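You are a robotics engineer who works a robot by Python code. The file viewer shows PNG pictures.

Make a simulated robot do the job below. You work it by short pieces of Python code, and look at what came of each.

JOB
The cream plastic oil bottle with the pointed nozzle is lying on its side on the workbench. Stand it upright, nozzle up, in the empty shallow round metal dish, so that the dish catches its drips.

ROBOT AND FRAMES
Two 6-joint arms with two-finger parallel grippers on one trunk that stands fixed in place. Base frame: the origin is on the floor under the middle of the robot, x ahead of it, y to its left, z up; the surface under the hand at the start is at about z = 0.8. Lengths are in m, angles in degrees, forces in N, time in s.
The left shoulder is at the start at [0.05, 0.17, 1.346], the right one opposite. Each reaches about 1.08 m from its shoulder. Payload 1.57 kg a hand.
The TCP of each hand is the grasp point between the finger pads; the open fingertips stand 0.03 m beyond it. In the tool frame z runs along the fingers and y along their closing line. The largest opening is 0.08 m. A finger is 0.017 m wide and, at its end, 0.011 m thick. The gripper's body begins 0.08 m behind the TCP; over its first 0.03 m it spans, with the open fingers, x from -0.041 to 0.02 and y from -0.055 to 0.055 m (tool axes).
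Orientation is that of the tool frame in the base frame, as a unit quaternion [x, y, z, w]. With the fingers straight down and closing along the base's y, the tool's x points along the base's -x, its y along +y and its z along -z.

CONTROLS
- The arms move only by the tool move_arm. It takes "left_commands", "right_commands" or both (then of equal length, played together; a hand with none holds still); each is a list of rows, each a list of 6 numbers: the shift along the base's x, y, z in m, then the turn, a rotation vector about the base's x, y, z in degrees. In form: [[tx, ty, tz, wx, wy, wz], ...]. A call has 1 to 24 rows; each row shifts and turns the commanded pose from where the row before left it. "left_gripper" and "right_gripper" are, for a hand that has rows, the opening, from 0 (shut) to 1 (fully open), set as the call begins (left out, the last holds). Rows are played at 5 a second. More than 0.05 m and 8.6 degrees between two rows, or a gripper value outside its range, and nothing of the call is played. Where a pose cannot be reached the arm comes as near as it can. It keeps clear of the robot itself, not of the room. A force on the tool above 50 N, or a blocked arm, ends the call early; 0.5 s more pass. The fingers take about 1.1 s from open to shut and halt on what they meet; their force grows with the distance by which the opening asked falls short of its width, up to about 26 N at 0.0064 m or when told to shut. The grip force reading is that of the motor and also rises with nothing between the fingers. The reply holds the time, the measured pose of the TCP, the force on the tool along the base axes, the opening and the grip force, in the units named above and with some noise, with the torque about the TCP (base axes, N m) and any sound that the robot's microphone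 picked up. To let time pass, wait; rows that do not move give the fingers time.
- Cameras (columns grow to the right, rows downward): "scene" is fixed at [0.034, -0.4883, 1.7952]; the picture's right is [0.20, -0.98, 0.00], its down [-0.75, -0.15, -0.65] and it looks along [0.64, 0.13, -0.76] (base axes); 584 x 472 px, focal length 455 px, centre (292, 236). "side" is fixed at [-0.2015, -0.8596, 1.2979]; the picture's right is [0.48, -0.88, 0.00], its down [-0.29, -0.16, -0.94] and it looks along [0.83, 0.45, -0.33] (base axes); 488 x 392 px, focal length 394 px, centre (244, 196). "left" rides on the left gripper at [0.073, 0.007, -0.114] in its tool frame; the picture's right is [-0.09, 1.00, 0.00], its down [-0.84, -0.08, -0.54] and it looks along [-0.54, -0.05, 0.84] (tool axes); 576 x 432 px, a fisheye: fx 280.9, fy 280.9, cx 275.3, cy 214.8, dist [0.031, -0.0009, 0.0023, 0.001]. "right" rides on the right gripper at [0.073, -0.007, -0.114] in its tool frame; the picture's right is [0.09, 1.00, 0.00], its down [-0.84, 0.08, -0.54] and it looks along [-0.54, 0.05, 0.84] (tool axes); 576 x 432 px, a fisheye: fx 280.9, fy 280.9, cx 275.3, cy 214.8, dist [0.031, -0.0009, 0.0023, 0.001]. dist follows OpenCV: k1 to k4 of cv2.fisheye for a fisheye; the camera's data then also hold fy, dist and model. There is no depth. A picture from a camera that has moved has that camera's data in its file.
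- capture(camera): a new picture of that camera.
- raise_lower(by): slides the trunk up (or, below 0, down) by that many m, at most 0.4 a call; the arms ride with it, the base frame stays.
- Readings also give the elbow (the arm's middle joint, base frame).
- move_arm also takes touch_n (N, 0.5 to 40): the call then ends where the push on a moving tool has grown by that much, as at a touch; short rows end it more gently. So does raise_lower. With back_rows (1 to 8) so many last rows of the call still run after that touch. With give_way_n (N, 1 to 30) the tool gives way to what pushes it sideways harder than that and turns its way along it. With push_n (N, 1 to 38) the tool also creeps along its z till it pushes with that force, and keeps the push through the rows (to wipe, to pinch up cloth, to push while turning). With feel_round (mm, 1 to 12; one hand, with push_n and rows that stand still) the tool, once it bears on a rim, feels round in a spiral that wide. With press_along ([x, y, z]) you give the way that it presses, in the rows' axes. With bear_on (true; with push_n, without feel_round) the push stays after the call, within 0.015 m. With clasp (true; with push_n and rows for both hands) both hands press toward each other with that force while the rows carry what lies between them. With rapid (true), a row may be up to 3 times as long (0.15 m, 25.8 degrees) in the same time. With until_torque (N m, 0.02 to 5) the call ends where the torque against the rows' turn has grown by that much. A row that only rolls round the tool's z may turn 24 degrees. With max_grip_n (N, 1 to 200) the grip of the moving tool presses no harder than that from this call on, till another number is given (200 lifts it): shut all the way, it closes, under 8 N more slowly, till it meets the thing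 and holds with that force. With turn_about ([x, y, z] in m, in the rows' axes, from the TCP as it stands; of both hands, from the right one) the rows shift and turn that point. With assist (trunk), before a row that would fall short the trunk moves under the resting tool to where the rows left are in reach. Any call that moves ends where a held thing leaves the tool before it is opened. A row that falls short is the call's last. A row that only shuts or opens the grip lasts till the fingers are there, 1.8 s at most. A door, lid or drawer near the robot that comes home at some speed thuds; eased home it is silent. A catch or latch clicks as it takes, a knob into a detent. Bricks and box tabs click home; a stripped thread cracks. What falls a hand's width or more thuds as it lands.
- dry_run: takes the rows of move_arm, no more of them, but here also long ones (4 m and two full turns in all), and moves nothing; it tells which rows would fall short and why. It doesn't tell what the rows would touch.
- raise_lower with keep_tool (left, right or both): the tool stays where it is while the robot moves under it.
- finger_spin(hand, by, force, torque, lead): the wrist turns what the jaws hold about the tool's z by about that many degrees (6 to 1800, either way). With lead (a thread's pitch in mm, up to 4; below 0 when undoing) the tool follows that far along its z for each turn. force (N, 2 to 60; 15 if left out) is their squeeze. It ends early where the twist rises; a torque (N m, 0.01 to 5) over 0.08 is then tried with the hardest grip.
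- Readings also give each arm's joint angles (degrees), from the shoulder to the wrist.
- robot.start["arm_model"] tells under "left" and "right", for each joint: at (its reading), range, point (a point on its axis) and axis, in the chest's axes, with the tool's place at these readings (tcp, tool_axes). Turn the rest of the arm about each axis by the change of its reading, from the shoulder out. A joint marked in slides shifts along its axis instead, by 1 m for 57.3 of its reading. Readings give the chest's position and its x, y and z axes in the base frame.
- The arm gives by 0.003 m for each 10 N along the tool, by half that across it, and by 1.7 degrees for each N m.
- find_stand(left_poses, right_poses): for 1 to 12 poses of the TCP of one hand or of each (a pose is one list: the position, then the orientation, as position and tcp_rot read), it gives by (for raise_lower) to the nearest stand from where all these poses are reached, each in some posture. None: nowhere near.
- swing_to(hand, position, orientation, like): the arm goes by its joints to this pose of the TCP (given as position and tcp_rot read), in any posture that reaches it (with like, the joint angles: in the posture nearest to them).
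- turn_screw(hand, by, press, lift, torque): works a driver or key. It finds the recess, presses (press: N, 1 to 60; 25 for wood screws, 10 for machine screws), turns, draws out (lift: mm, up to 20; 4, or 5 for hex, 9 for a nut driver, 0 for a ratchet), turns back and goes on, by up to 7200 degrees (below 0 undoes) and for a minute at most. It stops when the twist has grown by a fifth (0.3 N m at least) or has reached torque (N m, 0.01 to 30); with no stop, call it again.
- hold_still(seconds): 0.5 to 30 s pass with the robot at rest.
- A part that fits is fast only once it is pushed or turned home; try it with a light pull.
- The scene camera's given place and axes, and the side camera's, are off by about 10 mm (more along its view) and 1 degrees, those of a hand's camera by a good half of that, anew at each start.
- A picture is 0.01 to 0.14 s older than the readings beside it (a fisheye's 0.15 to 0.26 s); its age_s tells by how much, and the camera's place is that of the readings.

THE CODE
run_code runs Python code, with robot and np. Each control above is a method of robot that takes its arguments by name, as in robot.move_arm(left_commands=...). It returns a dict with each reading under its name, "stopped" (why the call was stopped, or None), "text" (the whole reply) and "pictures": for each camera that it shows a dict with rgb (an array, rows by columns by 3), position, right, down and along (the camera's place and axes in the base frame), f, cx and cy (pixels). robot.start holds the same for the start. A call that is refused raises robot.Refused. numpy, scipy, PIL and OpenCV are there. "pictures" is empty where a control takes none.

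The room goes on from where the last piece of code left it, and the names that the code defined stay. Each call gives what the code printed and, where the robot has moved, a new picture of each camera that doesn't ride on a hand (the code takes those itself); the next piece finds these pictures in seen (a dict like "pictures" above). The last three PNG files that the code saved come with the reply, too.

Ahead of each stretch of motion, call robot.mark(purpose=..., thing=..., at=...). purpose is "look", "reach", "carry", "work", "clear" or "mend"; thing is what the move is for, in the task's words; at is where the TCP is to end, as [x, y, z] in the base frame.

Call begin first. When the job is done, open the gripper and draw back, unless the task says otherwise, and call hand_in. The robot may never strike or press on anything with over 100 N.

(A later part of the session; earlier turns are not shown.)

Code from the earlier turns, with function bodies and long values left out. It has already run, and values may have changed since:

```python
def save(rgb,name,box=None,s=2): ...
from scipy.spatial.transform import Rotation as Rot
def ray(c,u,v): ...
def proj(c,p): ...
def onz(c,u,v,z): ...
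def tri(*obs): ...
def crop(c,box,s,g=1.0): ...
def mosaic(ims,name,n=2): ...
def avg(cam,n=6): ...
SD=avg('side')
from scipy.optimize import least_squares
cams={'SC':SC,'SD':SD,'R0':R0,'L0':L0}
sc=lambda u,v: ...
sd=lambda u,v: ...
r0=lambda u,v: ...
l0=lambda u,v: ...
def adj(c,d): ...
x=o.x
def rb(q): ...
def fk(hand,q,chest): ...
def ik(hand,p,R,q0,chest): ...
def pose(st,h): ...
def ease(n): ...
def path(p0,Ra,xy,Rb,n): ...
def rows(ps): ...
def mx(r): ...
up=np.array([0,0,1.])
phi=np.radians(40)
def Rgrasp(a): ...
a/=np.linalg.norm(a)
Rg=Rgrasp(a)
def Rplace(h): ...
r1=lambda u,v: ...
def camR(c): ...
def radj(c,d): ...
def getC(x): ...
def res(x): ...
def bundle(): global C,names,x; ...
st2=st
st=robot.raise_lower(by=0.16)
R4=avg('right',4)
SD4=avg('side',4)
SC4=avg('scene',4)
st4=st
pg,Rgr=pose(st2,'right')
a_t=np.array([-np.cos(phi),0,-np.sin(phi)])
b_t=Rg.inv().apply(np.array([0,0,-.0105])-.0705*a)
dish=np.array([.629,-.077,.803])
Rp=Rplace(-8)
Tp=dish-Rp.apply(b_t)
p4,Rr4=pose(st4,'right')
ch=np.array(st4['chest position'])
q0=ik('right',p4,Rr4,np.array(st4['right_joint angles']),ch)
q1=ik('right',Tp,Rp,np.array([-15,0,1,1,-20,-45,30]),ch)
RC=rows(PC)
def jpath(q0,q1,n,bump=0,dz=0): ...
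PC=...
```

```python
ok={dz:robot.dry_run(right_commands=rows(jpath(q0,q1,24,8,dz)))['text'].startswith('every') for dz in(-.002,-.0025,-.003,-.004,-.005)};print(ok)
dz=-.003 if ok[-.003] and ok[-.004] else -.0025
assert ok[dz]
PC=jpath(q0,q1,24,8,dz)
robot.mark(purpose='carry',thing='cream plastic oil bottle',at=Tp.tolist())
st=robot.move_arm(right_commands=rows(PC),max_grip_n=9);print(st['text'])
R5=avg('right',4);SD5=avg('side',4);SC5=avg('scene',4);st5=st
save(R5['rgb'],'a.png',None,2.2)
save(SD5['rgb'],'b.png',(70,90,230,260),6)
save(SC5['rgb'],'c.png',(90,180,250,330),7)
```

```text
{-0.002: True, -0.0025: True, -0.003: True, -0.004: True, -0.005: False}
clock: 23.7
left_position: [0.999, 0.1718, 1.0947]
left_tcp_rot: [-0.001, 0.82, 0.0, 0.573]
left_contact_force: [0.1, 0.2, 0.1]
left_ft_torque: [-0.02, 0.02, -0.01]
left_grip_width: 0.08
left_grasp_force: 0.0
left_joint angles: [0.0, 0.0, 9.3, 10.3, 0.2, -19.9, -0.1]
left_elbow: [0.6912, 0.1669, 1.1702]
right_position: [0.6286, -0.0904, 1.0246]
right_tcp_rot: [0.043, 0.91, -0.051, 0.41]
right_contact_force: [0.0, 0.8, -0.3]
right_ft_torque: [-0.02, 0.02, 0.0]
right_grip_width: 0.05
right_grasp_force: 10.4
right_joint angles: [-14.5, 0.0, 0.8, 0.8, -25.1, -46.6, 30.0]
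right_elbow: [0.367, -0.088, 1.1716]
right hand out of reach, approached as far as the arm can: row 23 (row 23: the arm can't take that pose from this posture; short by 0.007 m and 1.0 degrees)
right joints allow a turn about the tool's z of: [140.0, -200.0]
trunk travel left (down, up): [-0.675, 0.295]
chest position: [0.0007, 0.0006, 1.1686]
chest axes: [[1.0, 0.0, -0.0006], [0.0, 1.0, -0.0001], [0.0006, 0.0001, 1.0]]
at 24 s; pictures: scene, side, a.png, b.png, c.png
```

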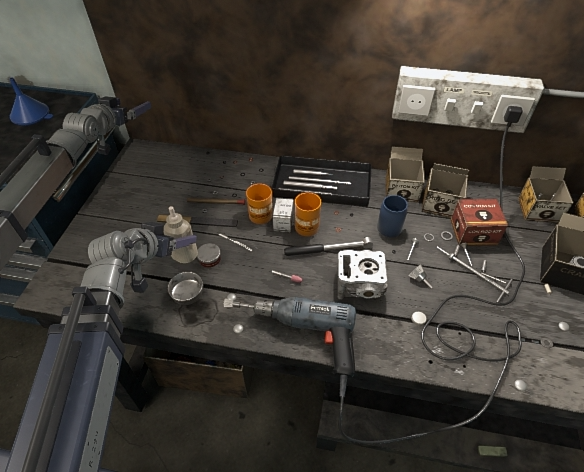

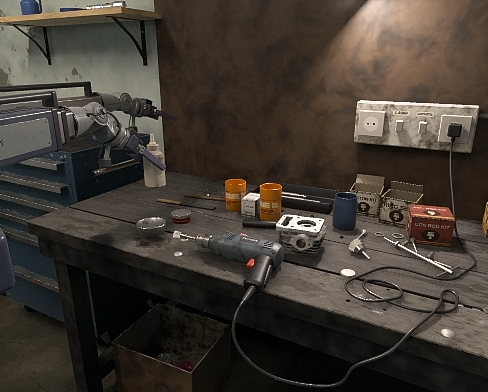

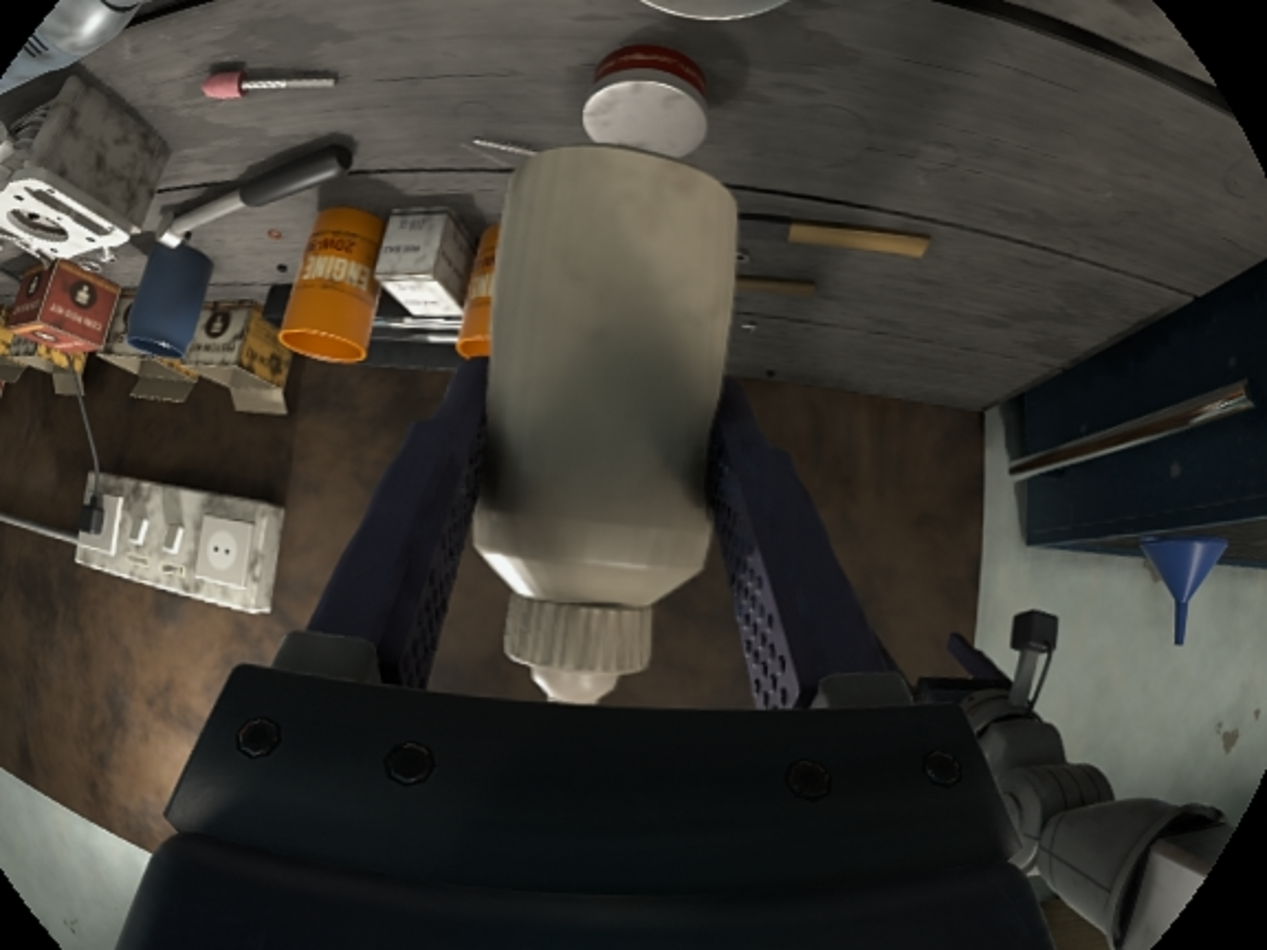

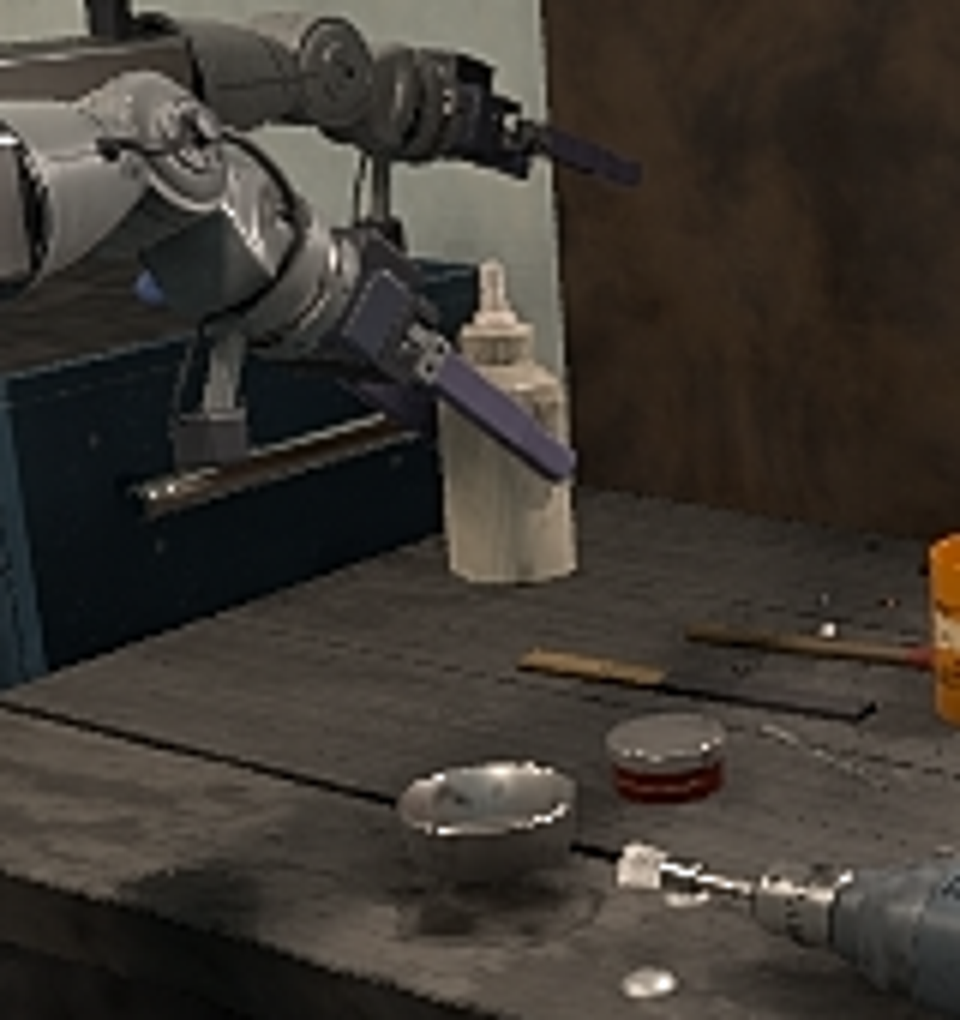

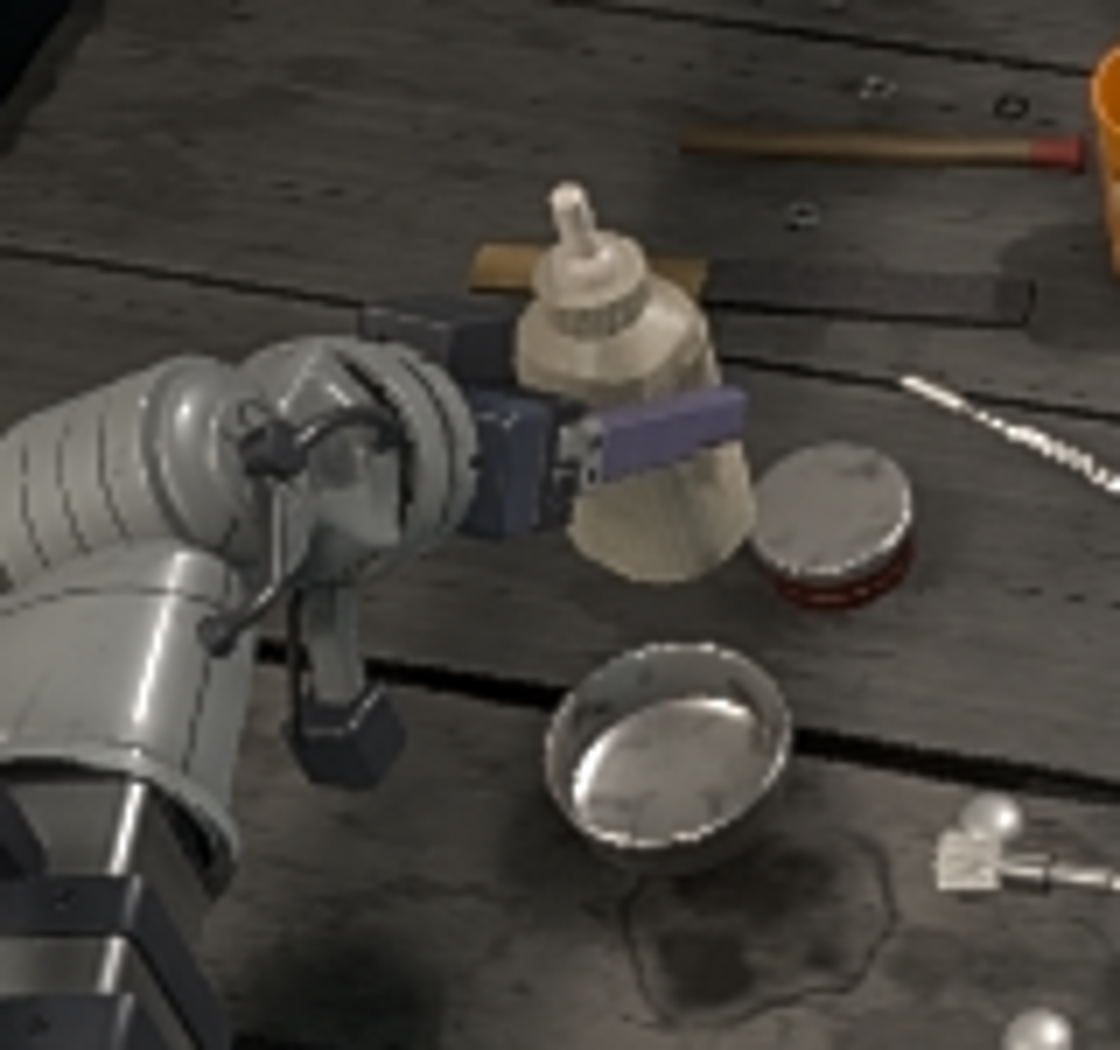

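```python
robot.mark(purpose='carry',thing='cream plastic oil bottle',at=Tp.tolist())
st=robot.raise_lower(by=-0.102);print(st['text'])
R6=avg('right',6);SD6=avg('side',6);SC6=avg('scene',6);st6=st
crop(R6,(180,0,400,330),4,.75).save('a.png')
crop(SD6,(110,155,200,255),10,.75).save('b.png')
crop(SC6,(140,220,230,320),10,.75).save('c.png')
```

```text
clock: 26.0
left_position: [0.9992, 0.171, 0.9932]
left_tcp_rot: [-0.001, 0.82, 0.0, 0.573]
left_contact_force: [0.8, -0.2, -0.1]
left_ft_torque: [-0.02, -0.01, 0.02]
left_grip_width: 0.08
left_grasp_force: 0.0
left_joint angles: [0.0, 0.0, 9.3, 10.3, 0.1, -20.0, -0.1]
left_elbow: [0.6898, 0.1704, 1.0689]
right_position: [0.6288, -0.0904, 0.9232]
right_tcp_rot: [0.041, 0.91, -0.051, 0.41]
right_contact_force: [-0.1, -1.2, -1.2]
right_ft_torque: [0.03, -0.03, 0.01]
right_grip_width: 0.05
right_grasp_force: 10.5
right_joint angles: [-14.4, 0.0, 0.8, 0.8, -24.9, -46.7, 29.7]
right_elbow: [0.3676, -0.0859, 1.0683]
trunk travel left (down, up): [-0.573, 0.397]
chest position: [0.001, 0.0009, 1.0673]
chest axes: [[1.0, 0.0, -0.0005], [0.0, 1.0, -0.0001], [0.0005, 0.0001, 1.0]]
at 26 s; pictures: scene, side, a.png, b.png, c.png
```

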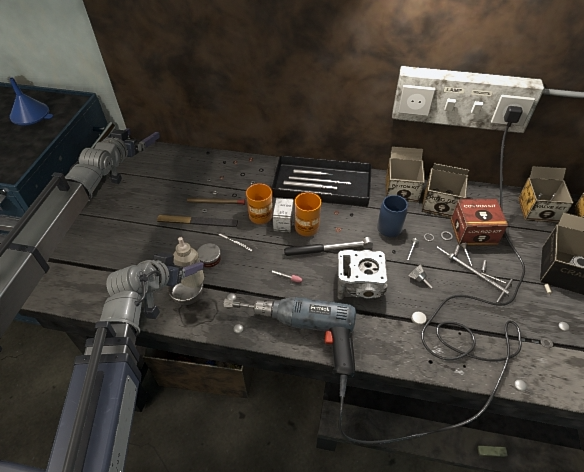

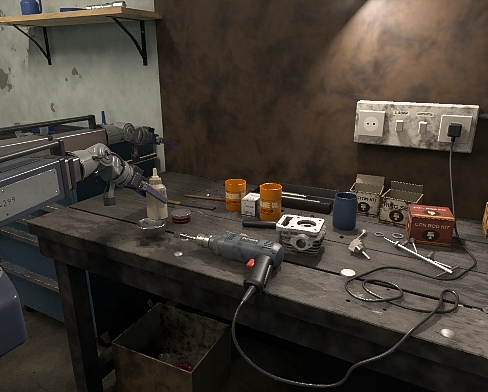

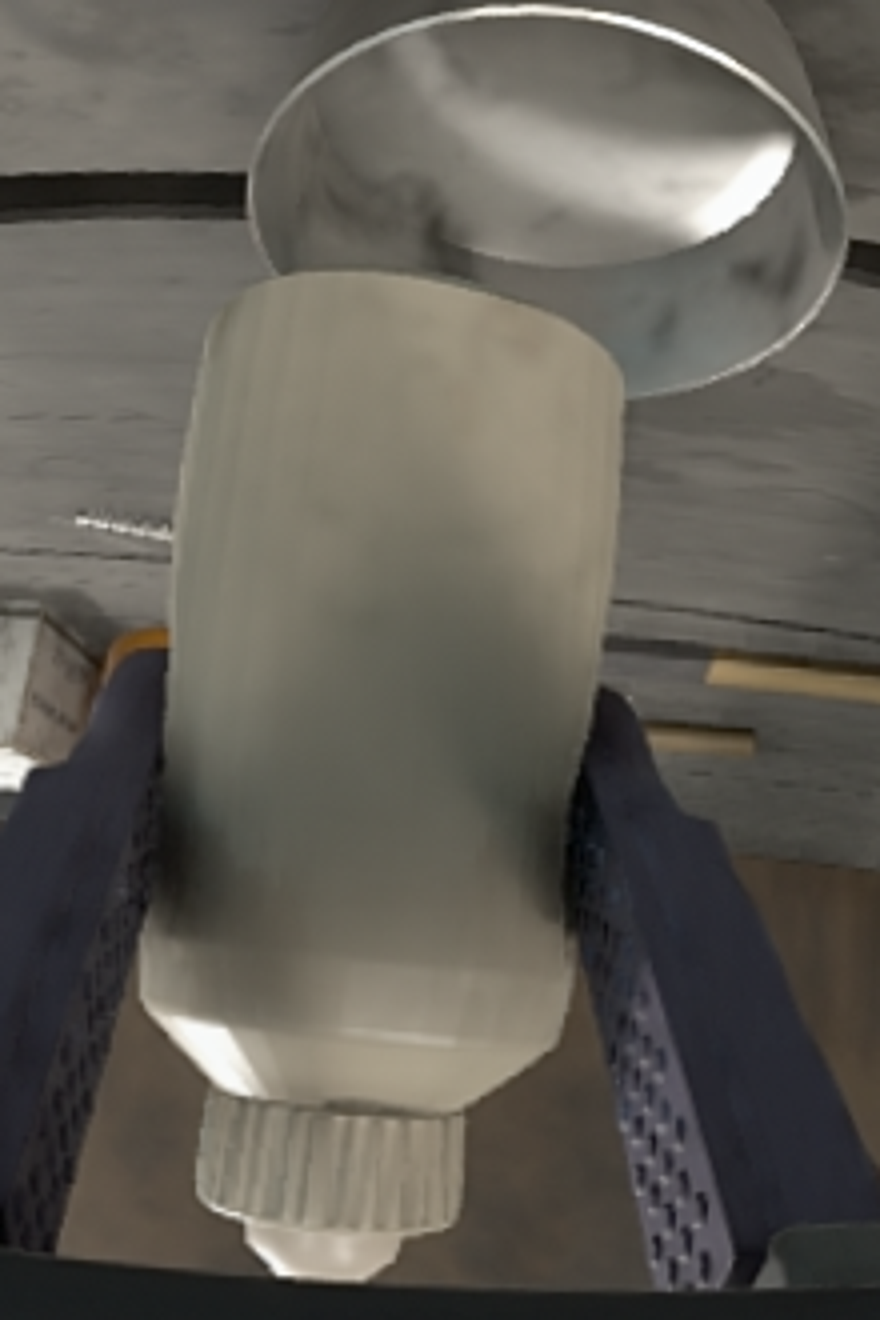

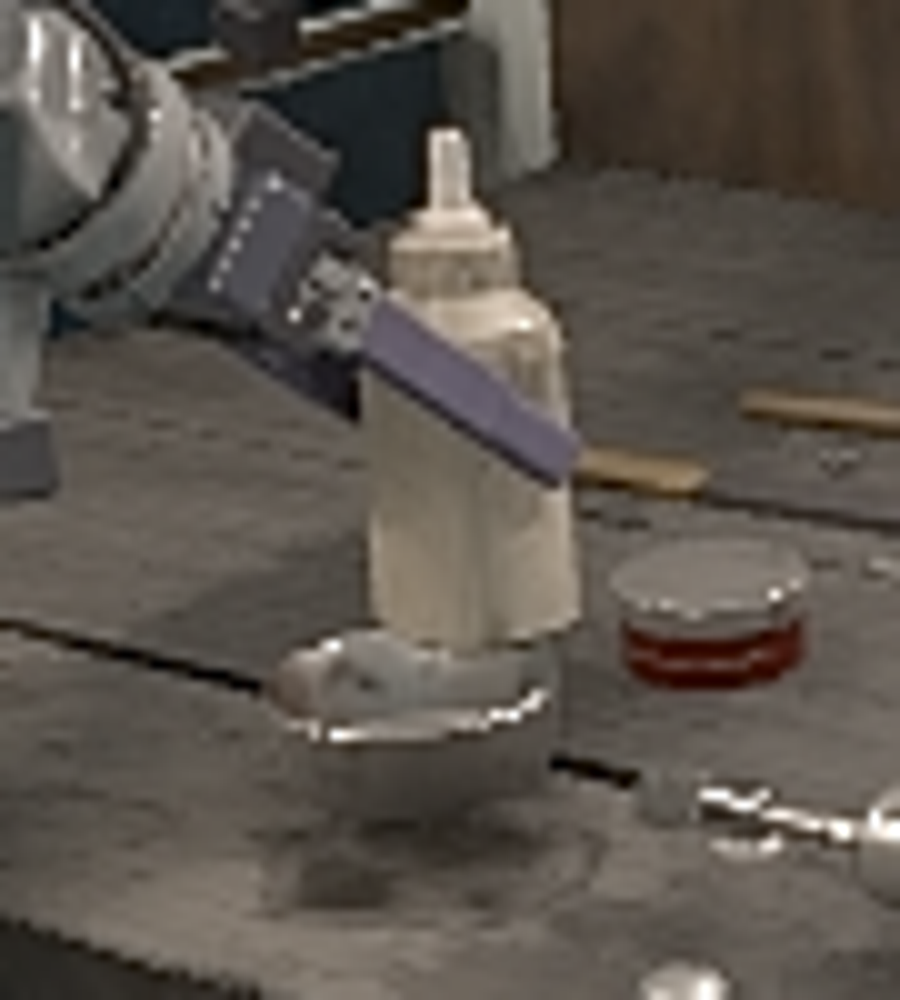

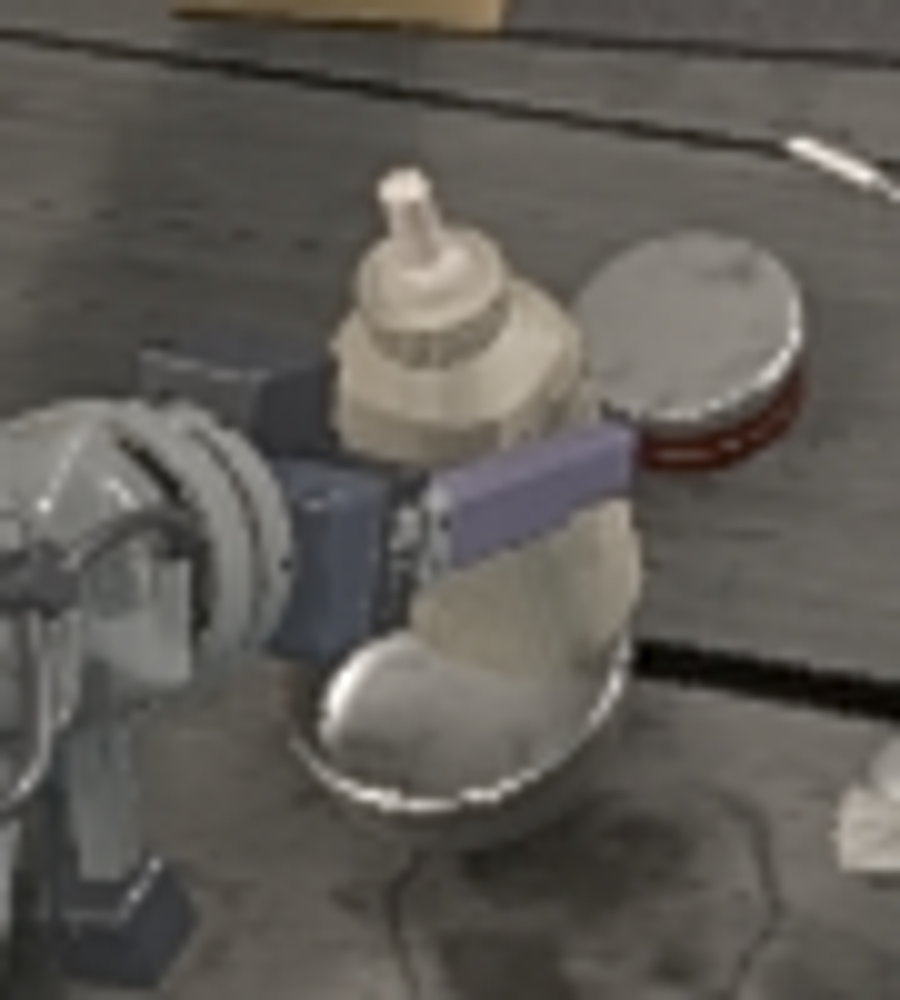

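```python
cams['R6']=R6;C=getC(x)
r6=lambda u,v:('R6',180+u/4,v/4); d6=lambda u,v:('SD',110+u/10,155+v/10); s6=lambda u,v:('SC',140+u/10,220+v/10)
def circ(c,ax,r,n=720):
    ax=ax/np.linalg.norm(ax);e1=np.cross(ax,[1,0,0]);e1/=np.linalg.norm(e1);e2=np.cross(ax,e1);t=np.linspace(0,2*np.pi,n)
    return c+r*(np.outer(np.cos(t),e1)+np.outer(np.sin(t),e2))
def cres(pts,ob):
    out=[];pc={}
    for c,u,v in ob:
        if c not in pc: pc[c]=proj(C[c],pts)
        Q=pc[c];i=np.argmin(np.hypot(*(Q[:-1]-[u,v]).T));t=Q[i+1]-Q[i];t/=np.linalg.norm(t);w=np.array([u,v])-Q[i];out.append(t[0]*w[1]-t[1]*w[0])
    return out
rim=[r6(*p) for p in[(250,200),(270,125),(330,62),(420,23),(530,9),(630,23),(720,59),(790,113),(835,180),(845,240),(815,310),(750,362),(660,393),(270,265)]]
rimo=[s6(*p) for p in[(305,750),(370,796),(430,806),(500,793),(585,728),(622,665)]]+[d6(*p) for p in[(268,690),(335,736),(420,734),(500,716),(543,695),(345,637)]]+[('SC',90+u/7,180+v/7) for u,v in[(547,750),(600,665),(680,646),(750,665),(790,725),(740,810),(650,842)]]
for ob in(rim+rimo,rimo):
    f=least_squares(lambda q:cres(circ(q[:3],up,q[3]),ob),[.629,-.077,.832,.043]);print('rim',f.x,np.abs(f.fun).max())
    if len(ob)>25: dq=f.x
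base=[r6(*p) for p in[(225,305),(270,278),(350,271),(440,280),(520,301),(590,338),(618,368)]]+[d6(*p) for p in[(400,638),(470,647),(540,641),(577,620)]]+[s6(*p) for p in[(440,660),(520,683),(590,657),(635,595)]]
tp=tri((C['SC'],*s6(403,186)[1:]),(C['SD'],*d6(446,131)[1:]));print('tip',tp)
capp=[r6(*p) for p in[(205,1205),(260,1224),(330,1231),(400,1233),(450,1226)]]+[s6(*p) for p in[(360,280),(400,322),(450,318),(502,270),(470,230)]]+[d6(392,243),d6(515,238)]
def rr(q):
    ax=np.array([q[3],q[4],1]);ax/=np.linalg.norm(ax)
    t=q[:3]+ax*q[6]
    return cres(circ(q[:3],ax,q[5]),base)+cres(circ(q[:3]+ax*q[7],ax,q[8]),capp)+list(proj(C['SC'],t)[0]-s6(403,186)[1:])+list(proj(C['SD'],t)[0]-d6(446,131)[1:])
f=least_squares(rr,[.638,-.095,.853,0,0,.03,.15,.12,.017]);bq=f.x;print('bottle',bq,np.abs(f.fun).max())
p6,Rr6=pose(st6,'right');print('pred',p6+Rr6.apply(b_t),Rr6.apply(a_t))
fl=[r6(*p) for p in[(450,243),(510,261),(580,267),(660,258),(730,232),(780,185),(795,145)]]+[('SC',90+u/7,180+v/7) for u,v in[(573,780),(600,730),(660,702),(720,700),(755,715)]]
f=least_squares(lambda q:cres(circ(np.r_[dq[:2],q[0]],up,q[1]),fl),[.803,.038]);print('floor',f.x,np.abs(f.fun).max())
```

```text
rim [ 0.6304 -0.0773  0.834   0.0437] 0.9626344824402336
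rim [ 0.6299 -0.0766  0.8321  0.0436] 0.614859888500648
tip (array([ 0.6486, -0.091 ,  1.002 ]), [0.0001, 0.0001])
bottle [ 0.6445 -0.0964  0.8577  0.0224  0.0332  0.0342  0.1452  0.1154  0.0172] 1.5402012844356603
pred [ 0.6372 -0.0956  0.8526] [0.0293 0.0561 0.998 ]
floor [0.8059 0.0396] 0.9493972466946273
at 26 s; pictures: none, as the robot has not moved
```

```python
B=np.array([.6428,-.0962,.854]);ax=np.array([.025,.035,1]);ax/=np.linalg.norm(ax)
b_t=Rr6.inv().apply(B-p6);a_t=Rr6.inv().apply(ax)
Rp=Rot.from_rotvec(np.cross(ax,up))*Rr6
Tp=np.array([.6302,-.077,.804])-Rp.apply(b_t);print(Tp)
def cor(dz):
    ps=path(p6,Rr6,Tp,Rp,4);return rows([(p+[0,0,dz*s],R) for (p,R),s in zip(ps,ease(4))])
ok={dz:robot.dry_run(right_commands=cor(dz))['text'].startswith('every') for dz in np.arange(-6,7)*.001};print(ok)
good=[k for k,v in ok.items() if v];dz=float(np.median(good))
print(ik('right',Tp,Rp,np.array(st6['right_joint angles']),np.array(st6['chest position'])))
robot.mark(purpose='carry',thing='cream plastic oil bottle',at=Tp.tolist())
st=robot.move_arm(right_commands=cor(dz));print(st['text'])
p7,Rr7=pose(st,'right');print('base',p7+Rr7.apply(b_t),Rr7.apply(a_t))
R7=avg('right',4);SD7=avg('side',4);SC7=avg('scene',4)
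crop(R7,(160,0,400,330),3,.75).save('a.png')
mosaic([crop(SD7,(110,155,200,255),8,.75),crop(SC7,(140,220,230,320),8,.75)],'b.png')
```

```text
[ 0.6145 -0.0736  0.873 ]
{np.float64(-0.006): False, np.float64(-0.005): False, np.float64(-0.004): False, np.float64(-0.003): True, np.float64(-0.002): True, np.float64(-0.001): True, np.float64(0.0): True, np.float64(0.001): True, np.float64(0.002): True, np.float64(0.003): True, np.float64(0.004): False, np.float64(0.005): False, np.float64(0.006): False}
[-16.4546   0.       0.4127   0.4127 -25.9512 -45.7941  33.3303]
clock: 27.4
left_position: [0.9993, 0.1709, 0.9931]
left_tcp_rot: [-0.001, 0.82, 0.0, 0.572]
left_contact_force: [0.3, -0.8, 0.1]
left_ft_torque: [0.02, 0.0, -0.01]
left_grip_width: 0.08
left_grasp_force: 0.0
left_joint angles: [0.0, 0.0, 9.3, 10.3, 0.1, -20.0, -0.1]
left_elbow: [0.6898, 0.1704, 1.0689]
right_position: [0.6133, -0.0745, 0.9256]
right_tcp_rot: [0.05, 0.906, -0.033, 0.419]
right_contact_force: [0.6, 0.3, -0.1]
right_ft_torque: [0.01, -0.01, 0.01]
right_grip_width: 0.05
right_grasp_force: 10.2
right_joint angles: [-16.6, 0.0, 0.4, 0.4, -25.9, -45.9, 33.6]
right_elbow: [0.352, -0.0824, 1.0665]
right joints allow a turn about the tool's z of: [130.0, -200.0]
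trunk travel left (down, up): [-0.573, 0.397]
chest position: [0.001, 0.0009, 1.0673]
chest axes: [[1.0, 0.0, -0.0006], [0.0, 1.0, -0.0001], [0.0006, 0.0001, 1.0]]
base [ 0.6288 -0.0776  0.8566] [ 0.0029 -0.004   1.    ]
at 27 s; pictures: scene, side, a.png, b.png
```

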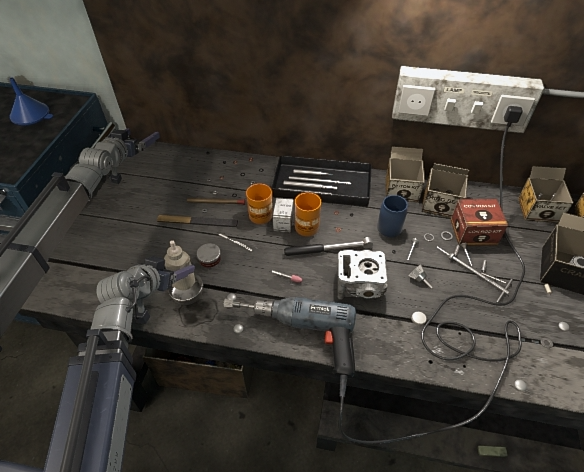

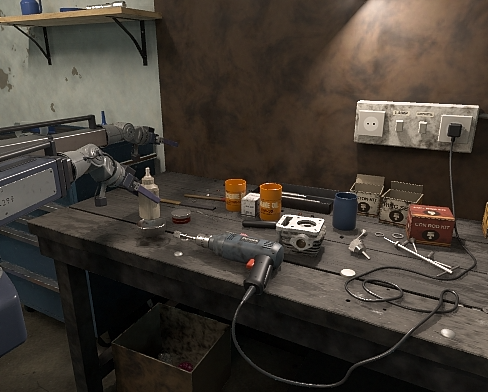

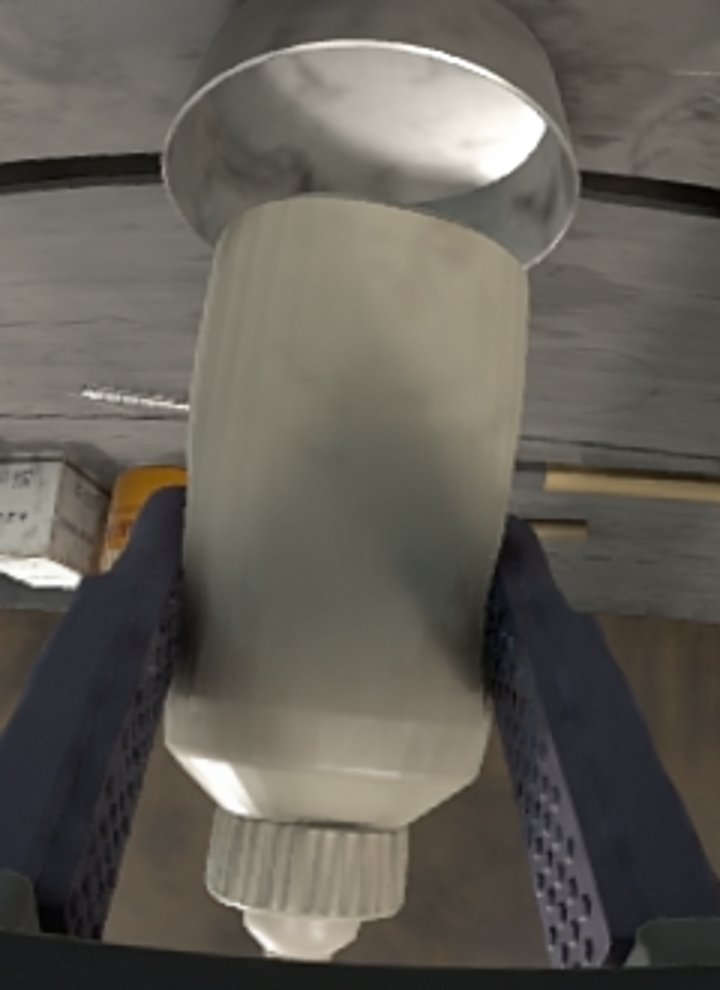

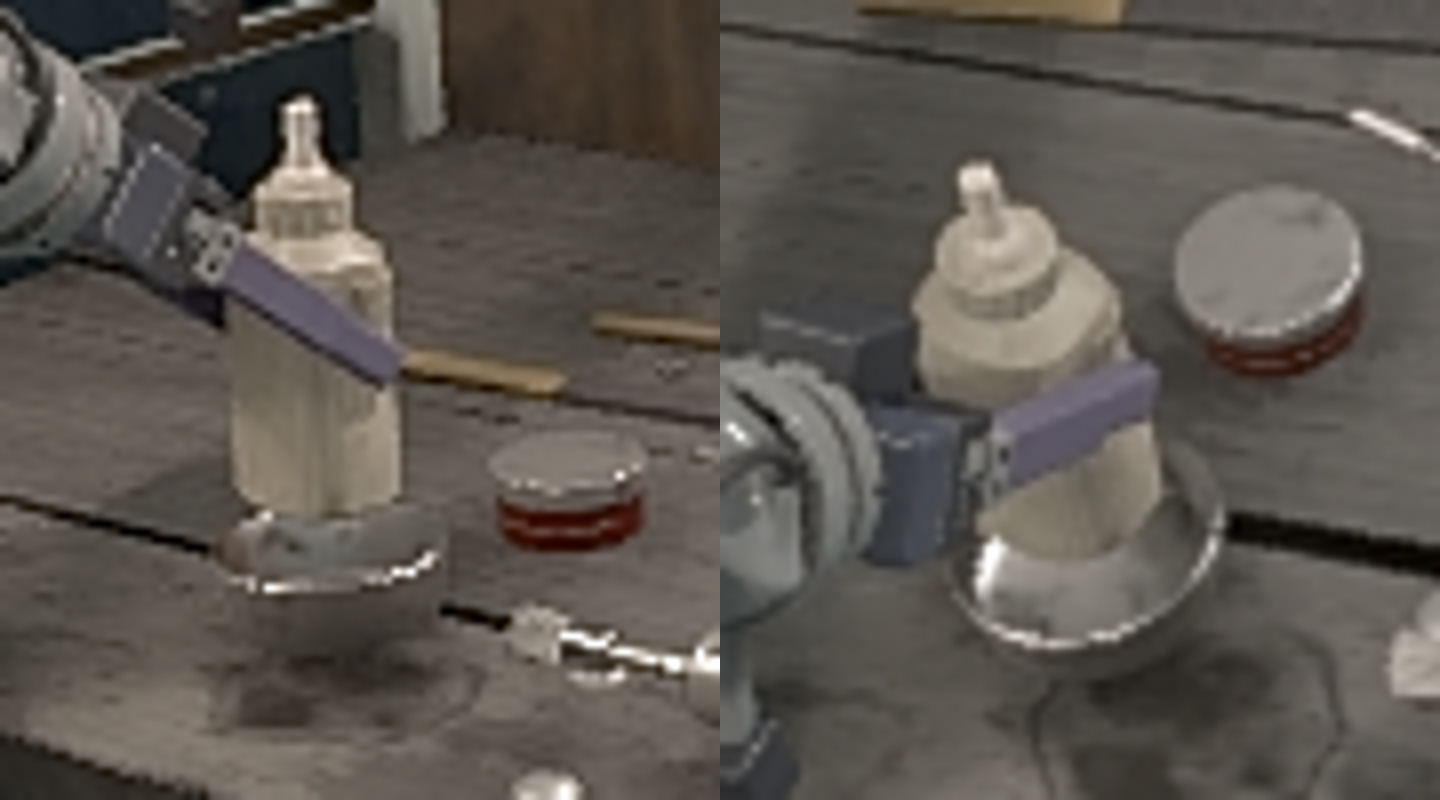

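```python
robot.mark(purpose='carry',thing='cream plastic oil bottle',at=[.6135,-.0745,.872])
st=robot.raise_lower(by=-0.056,touch_n=2.5);print(st['text'])
p8,Rr8=pose(st,'right');print('base',p8+Rr8.apply(b_t),Rr8.apply(a_t))
R8=avg('right',4);SD8=avg('side',4);SC8=avg('scene',4)
crop(R8,(160,0,400,330),3,.75).save('a.png')
mosaic([crop(SD8,(110,155,200,255),8,.75),crop(SC8,(140,220,230,320),8,.75)],'b.png')
```

```text
clock: 31.0
left_position: [0.9994, 0.1703, 0.9453]
left_tcp_rot: [-0.001, 0.82, 0.0, 0.573]
left_contact_force: [0.2, -0.2, 0.8]
left_ft_torque: [0.0, -0.03, 0.05]
left_grip_width: 0.08
left_grasp_force: 0.1
left_joint angles: [0.0, 0.0, 9.3, 10.3, 0.0, -20.0, 0.1]
left_elbow: [0.6929, 0.1688, 1.0205]
right_position: [0.6126, -0.0736, 0.8778]
right_tcp_rot: [0.051, 0.905, -0.034, 0.421]
right_contact_force: [0.4, 0.4, 0.8]
right_ft_torque: [-0.05, 0.0, 0.04]
right_grip_width: 0.05
right_grasp_force: 9.9
right_joint angles: [-16.6, 0.0, 0.4, 0.4, -26.2, -45.8, 33.8]
right_elbow: [0.3531, -0.0795, 1.0202]
trunk travel left (down, up): [-0.525, 0.445]
chest position: [0.0001, -0.0002, 1.0203]
chest axes: [[1.0, 0.0, -0.0006], [0.0, 1.0, -0.0001], [0.0006, 0.0001, 1.0]]
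stopped: the force on the tool changed by as much as was asked; the commanded pose is now the measured one
base [ 0.6284 -0.0768  0.8088] [-0.0015 -0.0028  1.    ]
at 31 s; pictures: scene, side, a.png, b.png
```

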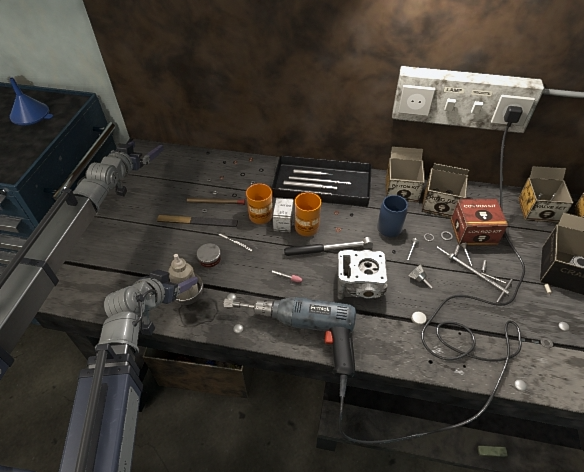

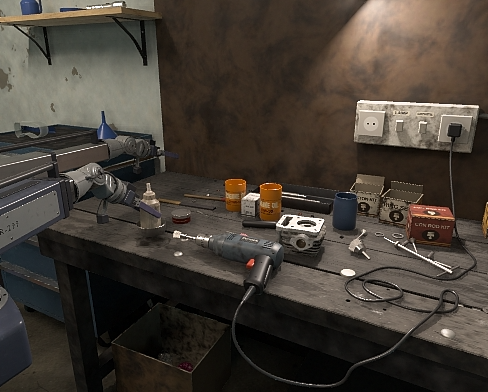

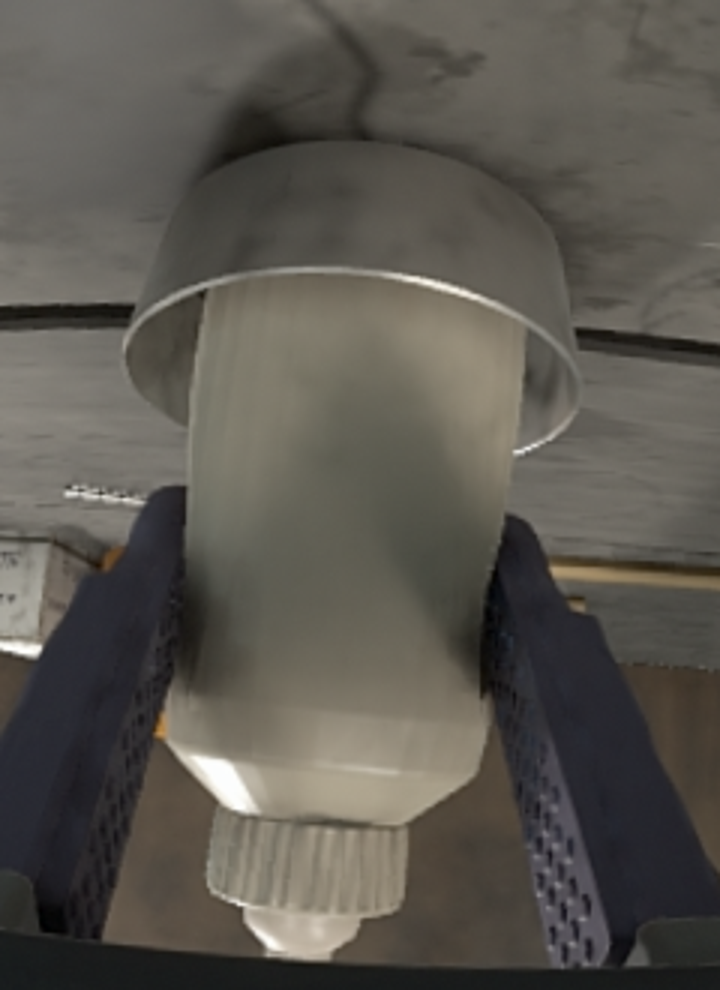

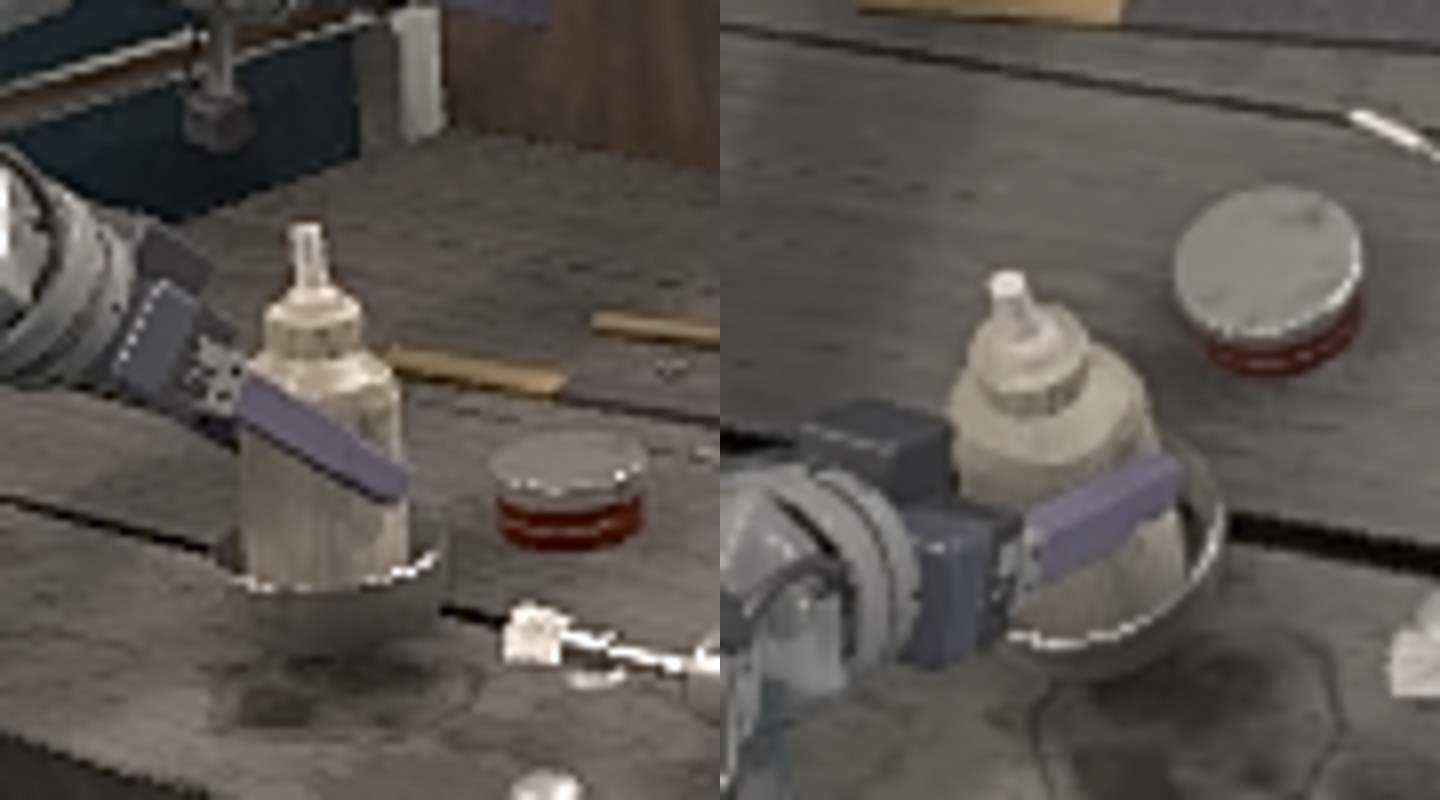

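```python
robot.mark(purpose='clear',thing='cream plastic oil bottle',at=[.613,-.074,1.078])
st=robot.move_arm(right_commands=[[0]*6],right_gripper=1.0);print(st['right_grip_width'],st['right_position'],st['right_contact_force'],st['stopped'])
if st['right_grip_width']>.077:
    st=robot.raise_lower(by=0.20);print(st['text'])
R9=avg('right',4);SD9=avg('side',6);SC9=avg('scene',6)
save(R9['rgb'],'a.png',None,1.8)
mosaic([crop(SD9,(110,155,200,255),8,.75),crop(SC9,(140,220,230,320),8,.75)],'b.png')
mosaic([crop(SD,(110,160,488,360),3,.8),crop(SD9,(110,160,488,360),3,.8)],'c.png',1)
```

```text
0.0799 [0.6126, -0.0735, 0.8778] [-0.3, -0.2, 0.4] None
clock: 34.9
left_position: [1.0002, 0.1697, 1.1446]
left_tcp_rot: [0.0, 0.82, -0.001, 0.572]
left_contact_force: [-0.4, 0.0, -0.1]
left_ft_torque: [0.02, 0.0, 0.01]
left_grip_width: 0.08
left_grasp_force: 0.0
left_joint angles: [0.0, 0.0, 9.3, 10.3, 0.1, -20.1, 0.0]
left_elbow: [0.6924, 0.1713, 1.2204]
right_position: [0.6126, -0.0749, 1.0783]
right_tcp_rot: [0.05, 0.905, -0.033, 0.42]
right_contact_force: [-0.1, -0.1, 0.4]
right_ft_torque: [0.04, -0.01, 0.04]
right_grip_width: 0.0799
right_grasp_force: 0.0
right_joint angles: [-16.6, 0.0, 0.4, 0.4, -26.1, -45.8, 33.7]
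right_elbow: [0.3482, -0.0798, 1.2216]
trunk travel left (down, up): [-0.725, 0.245]
chest position: [0.001, 0.001, 1.2187]
chest axes: [[1.0, 0.0, -0.0004], [0.0, 1.0, -0.0001], [0.0004, 0.0001, 1.0]]
at 35 s; pictures: scene, side, a.png, b.png, c.png
```

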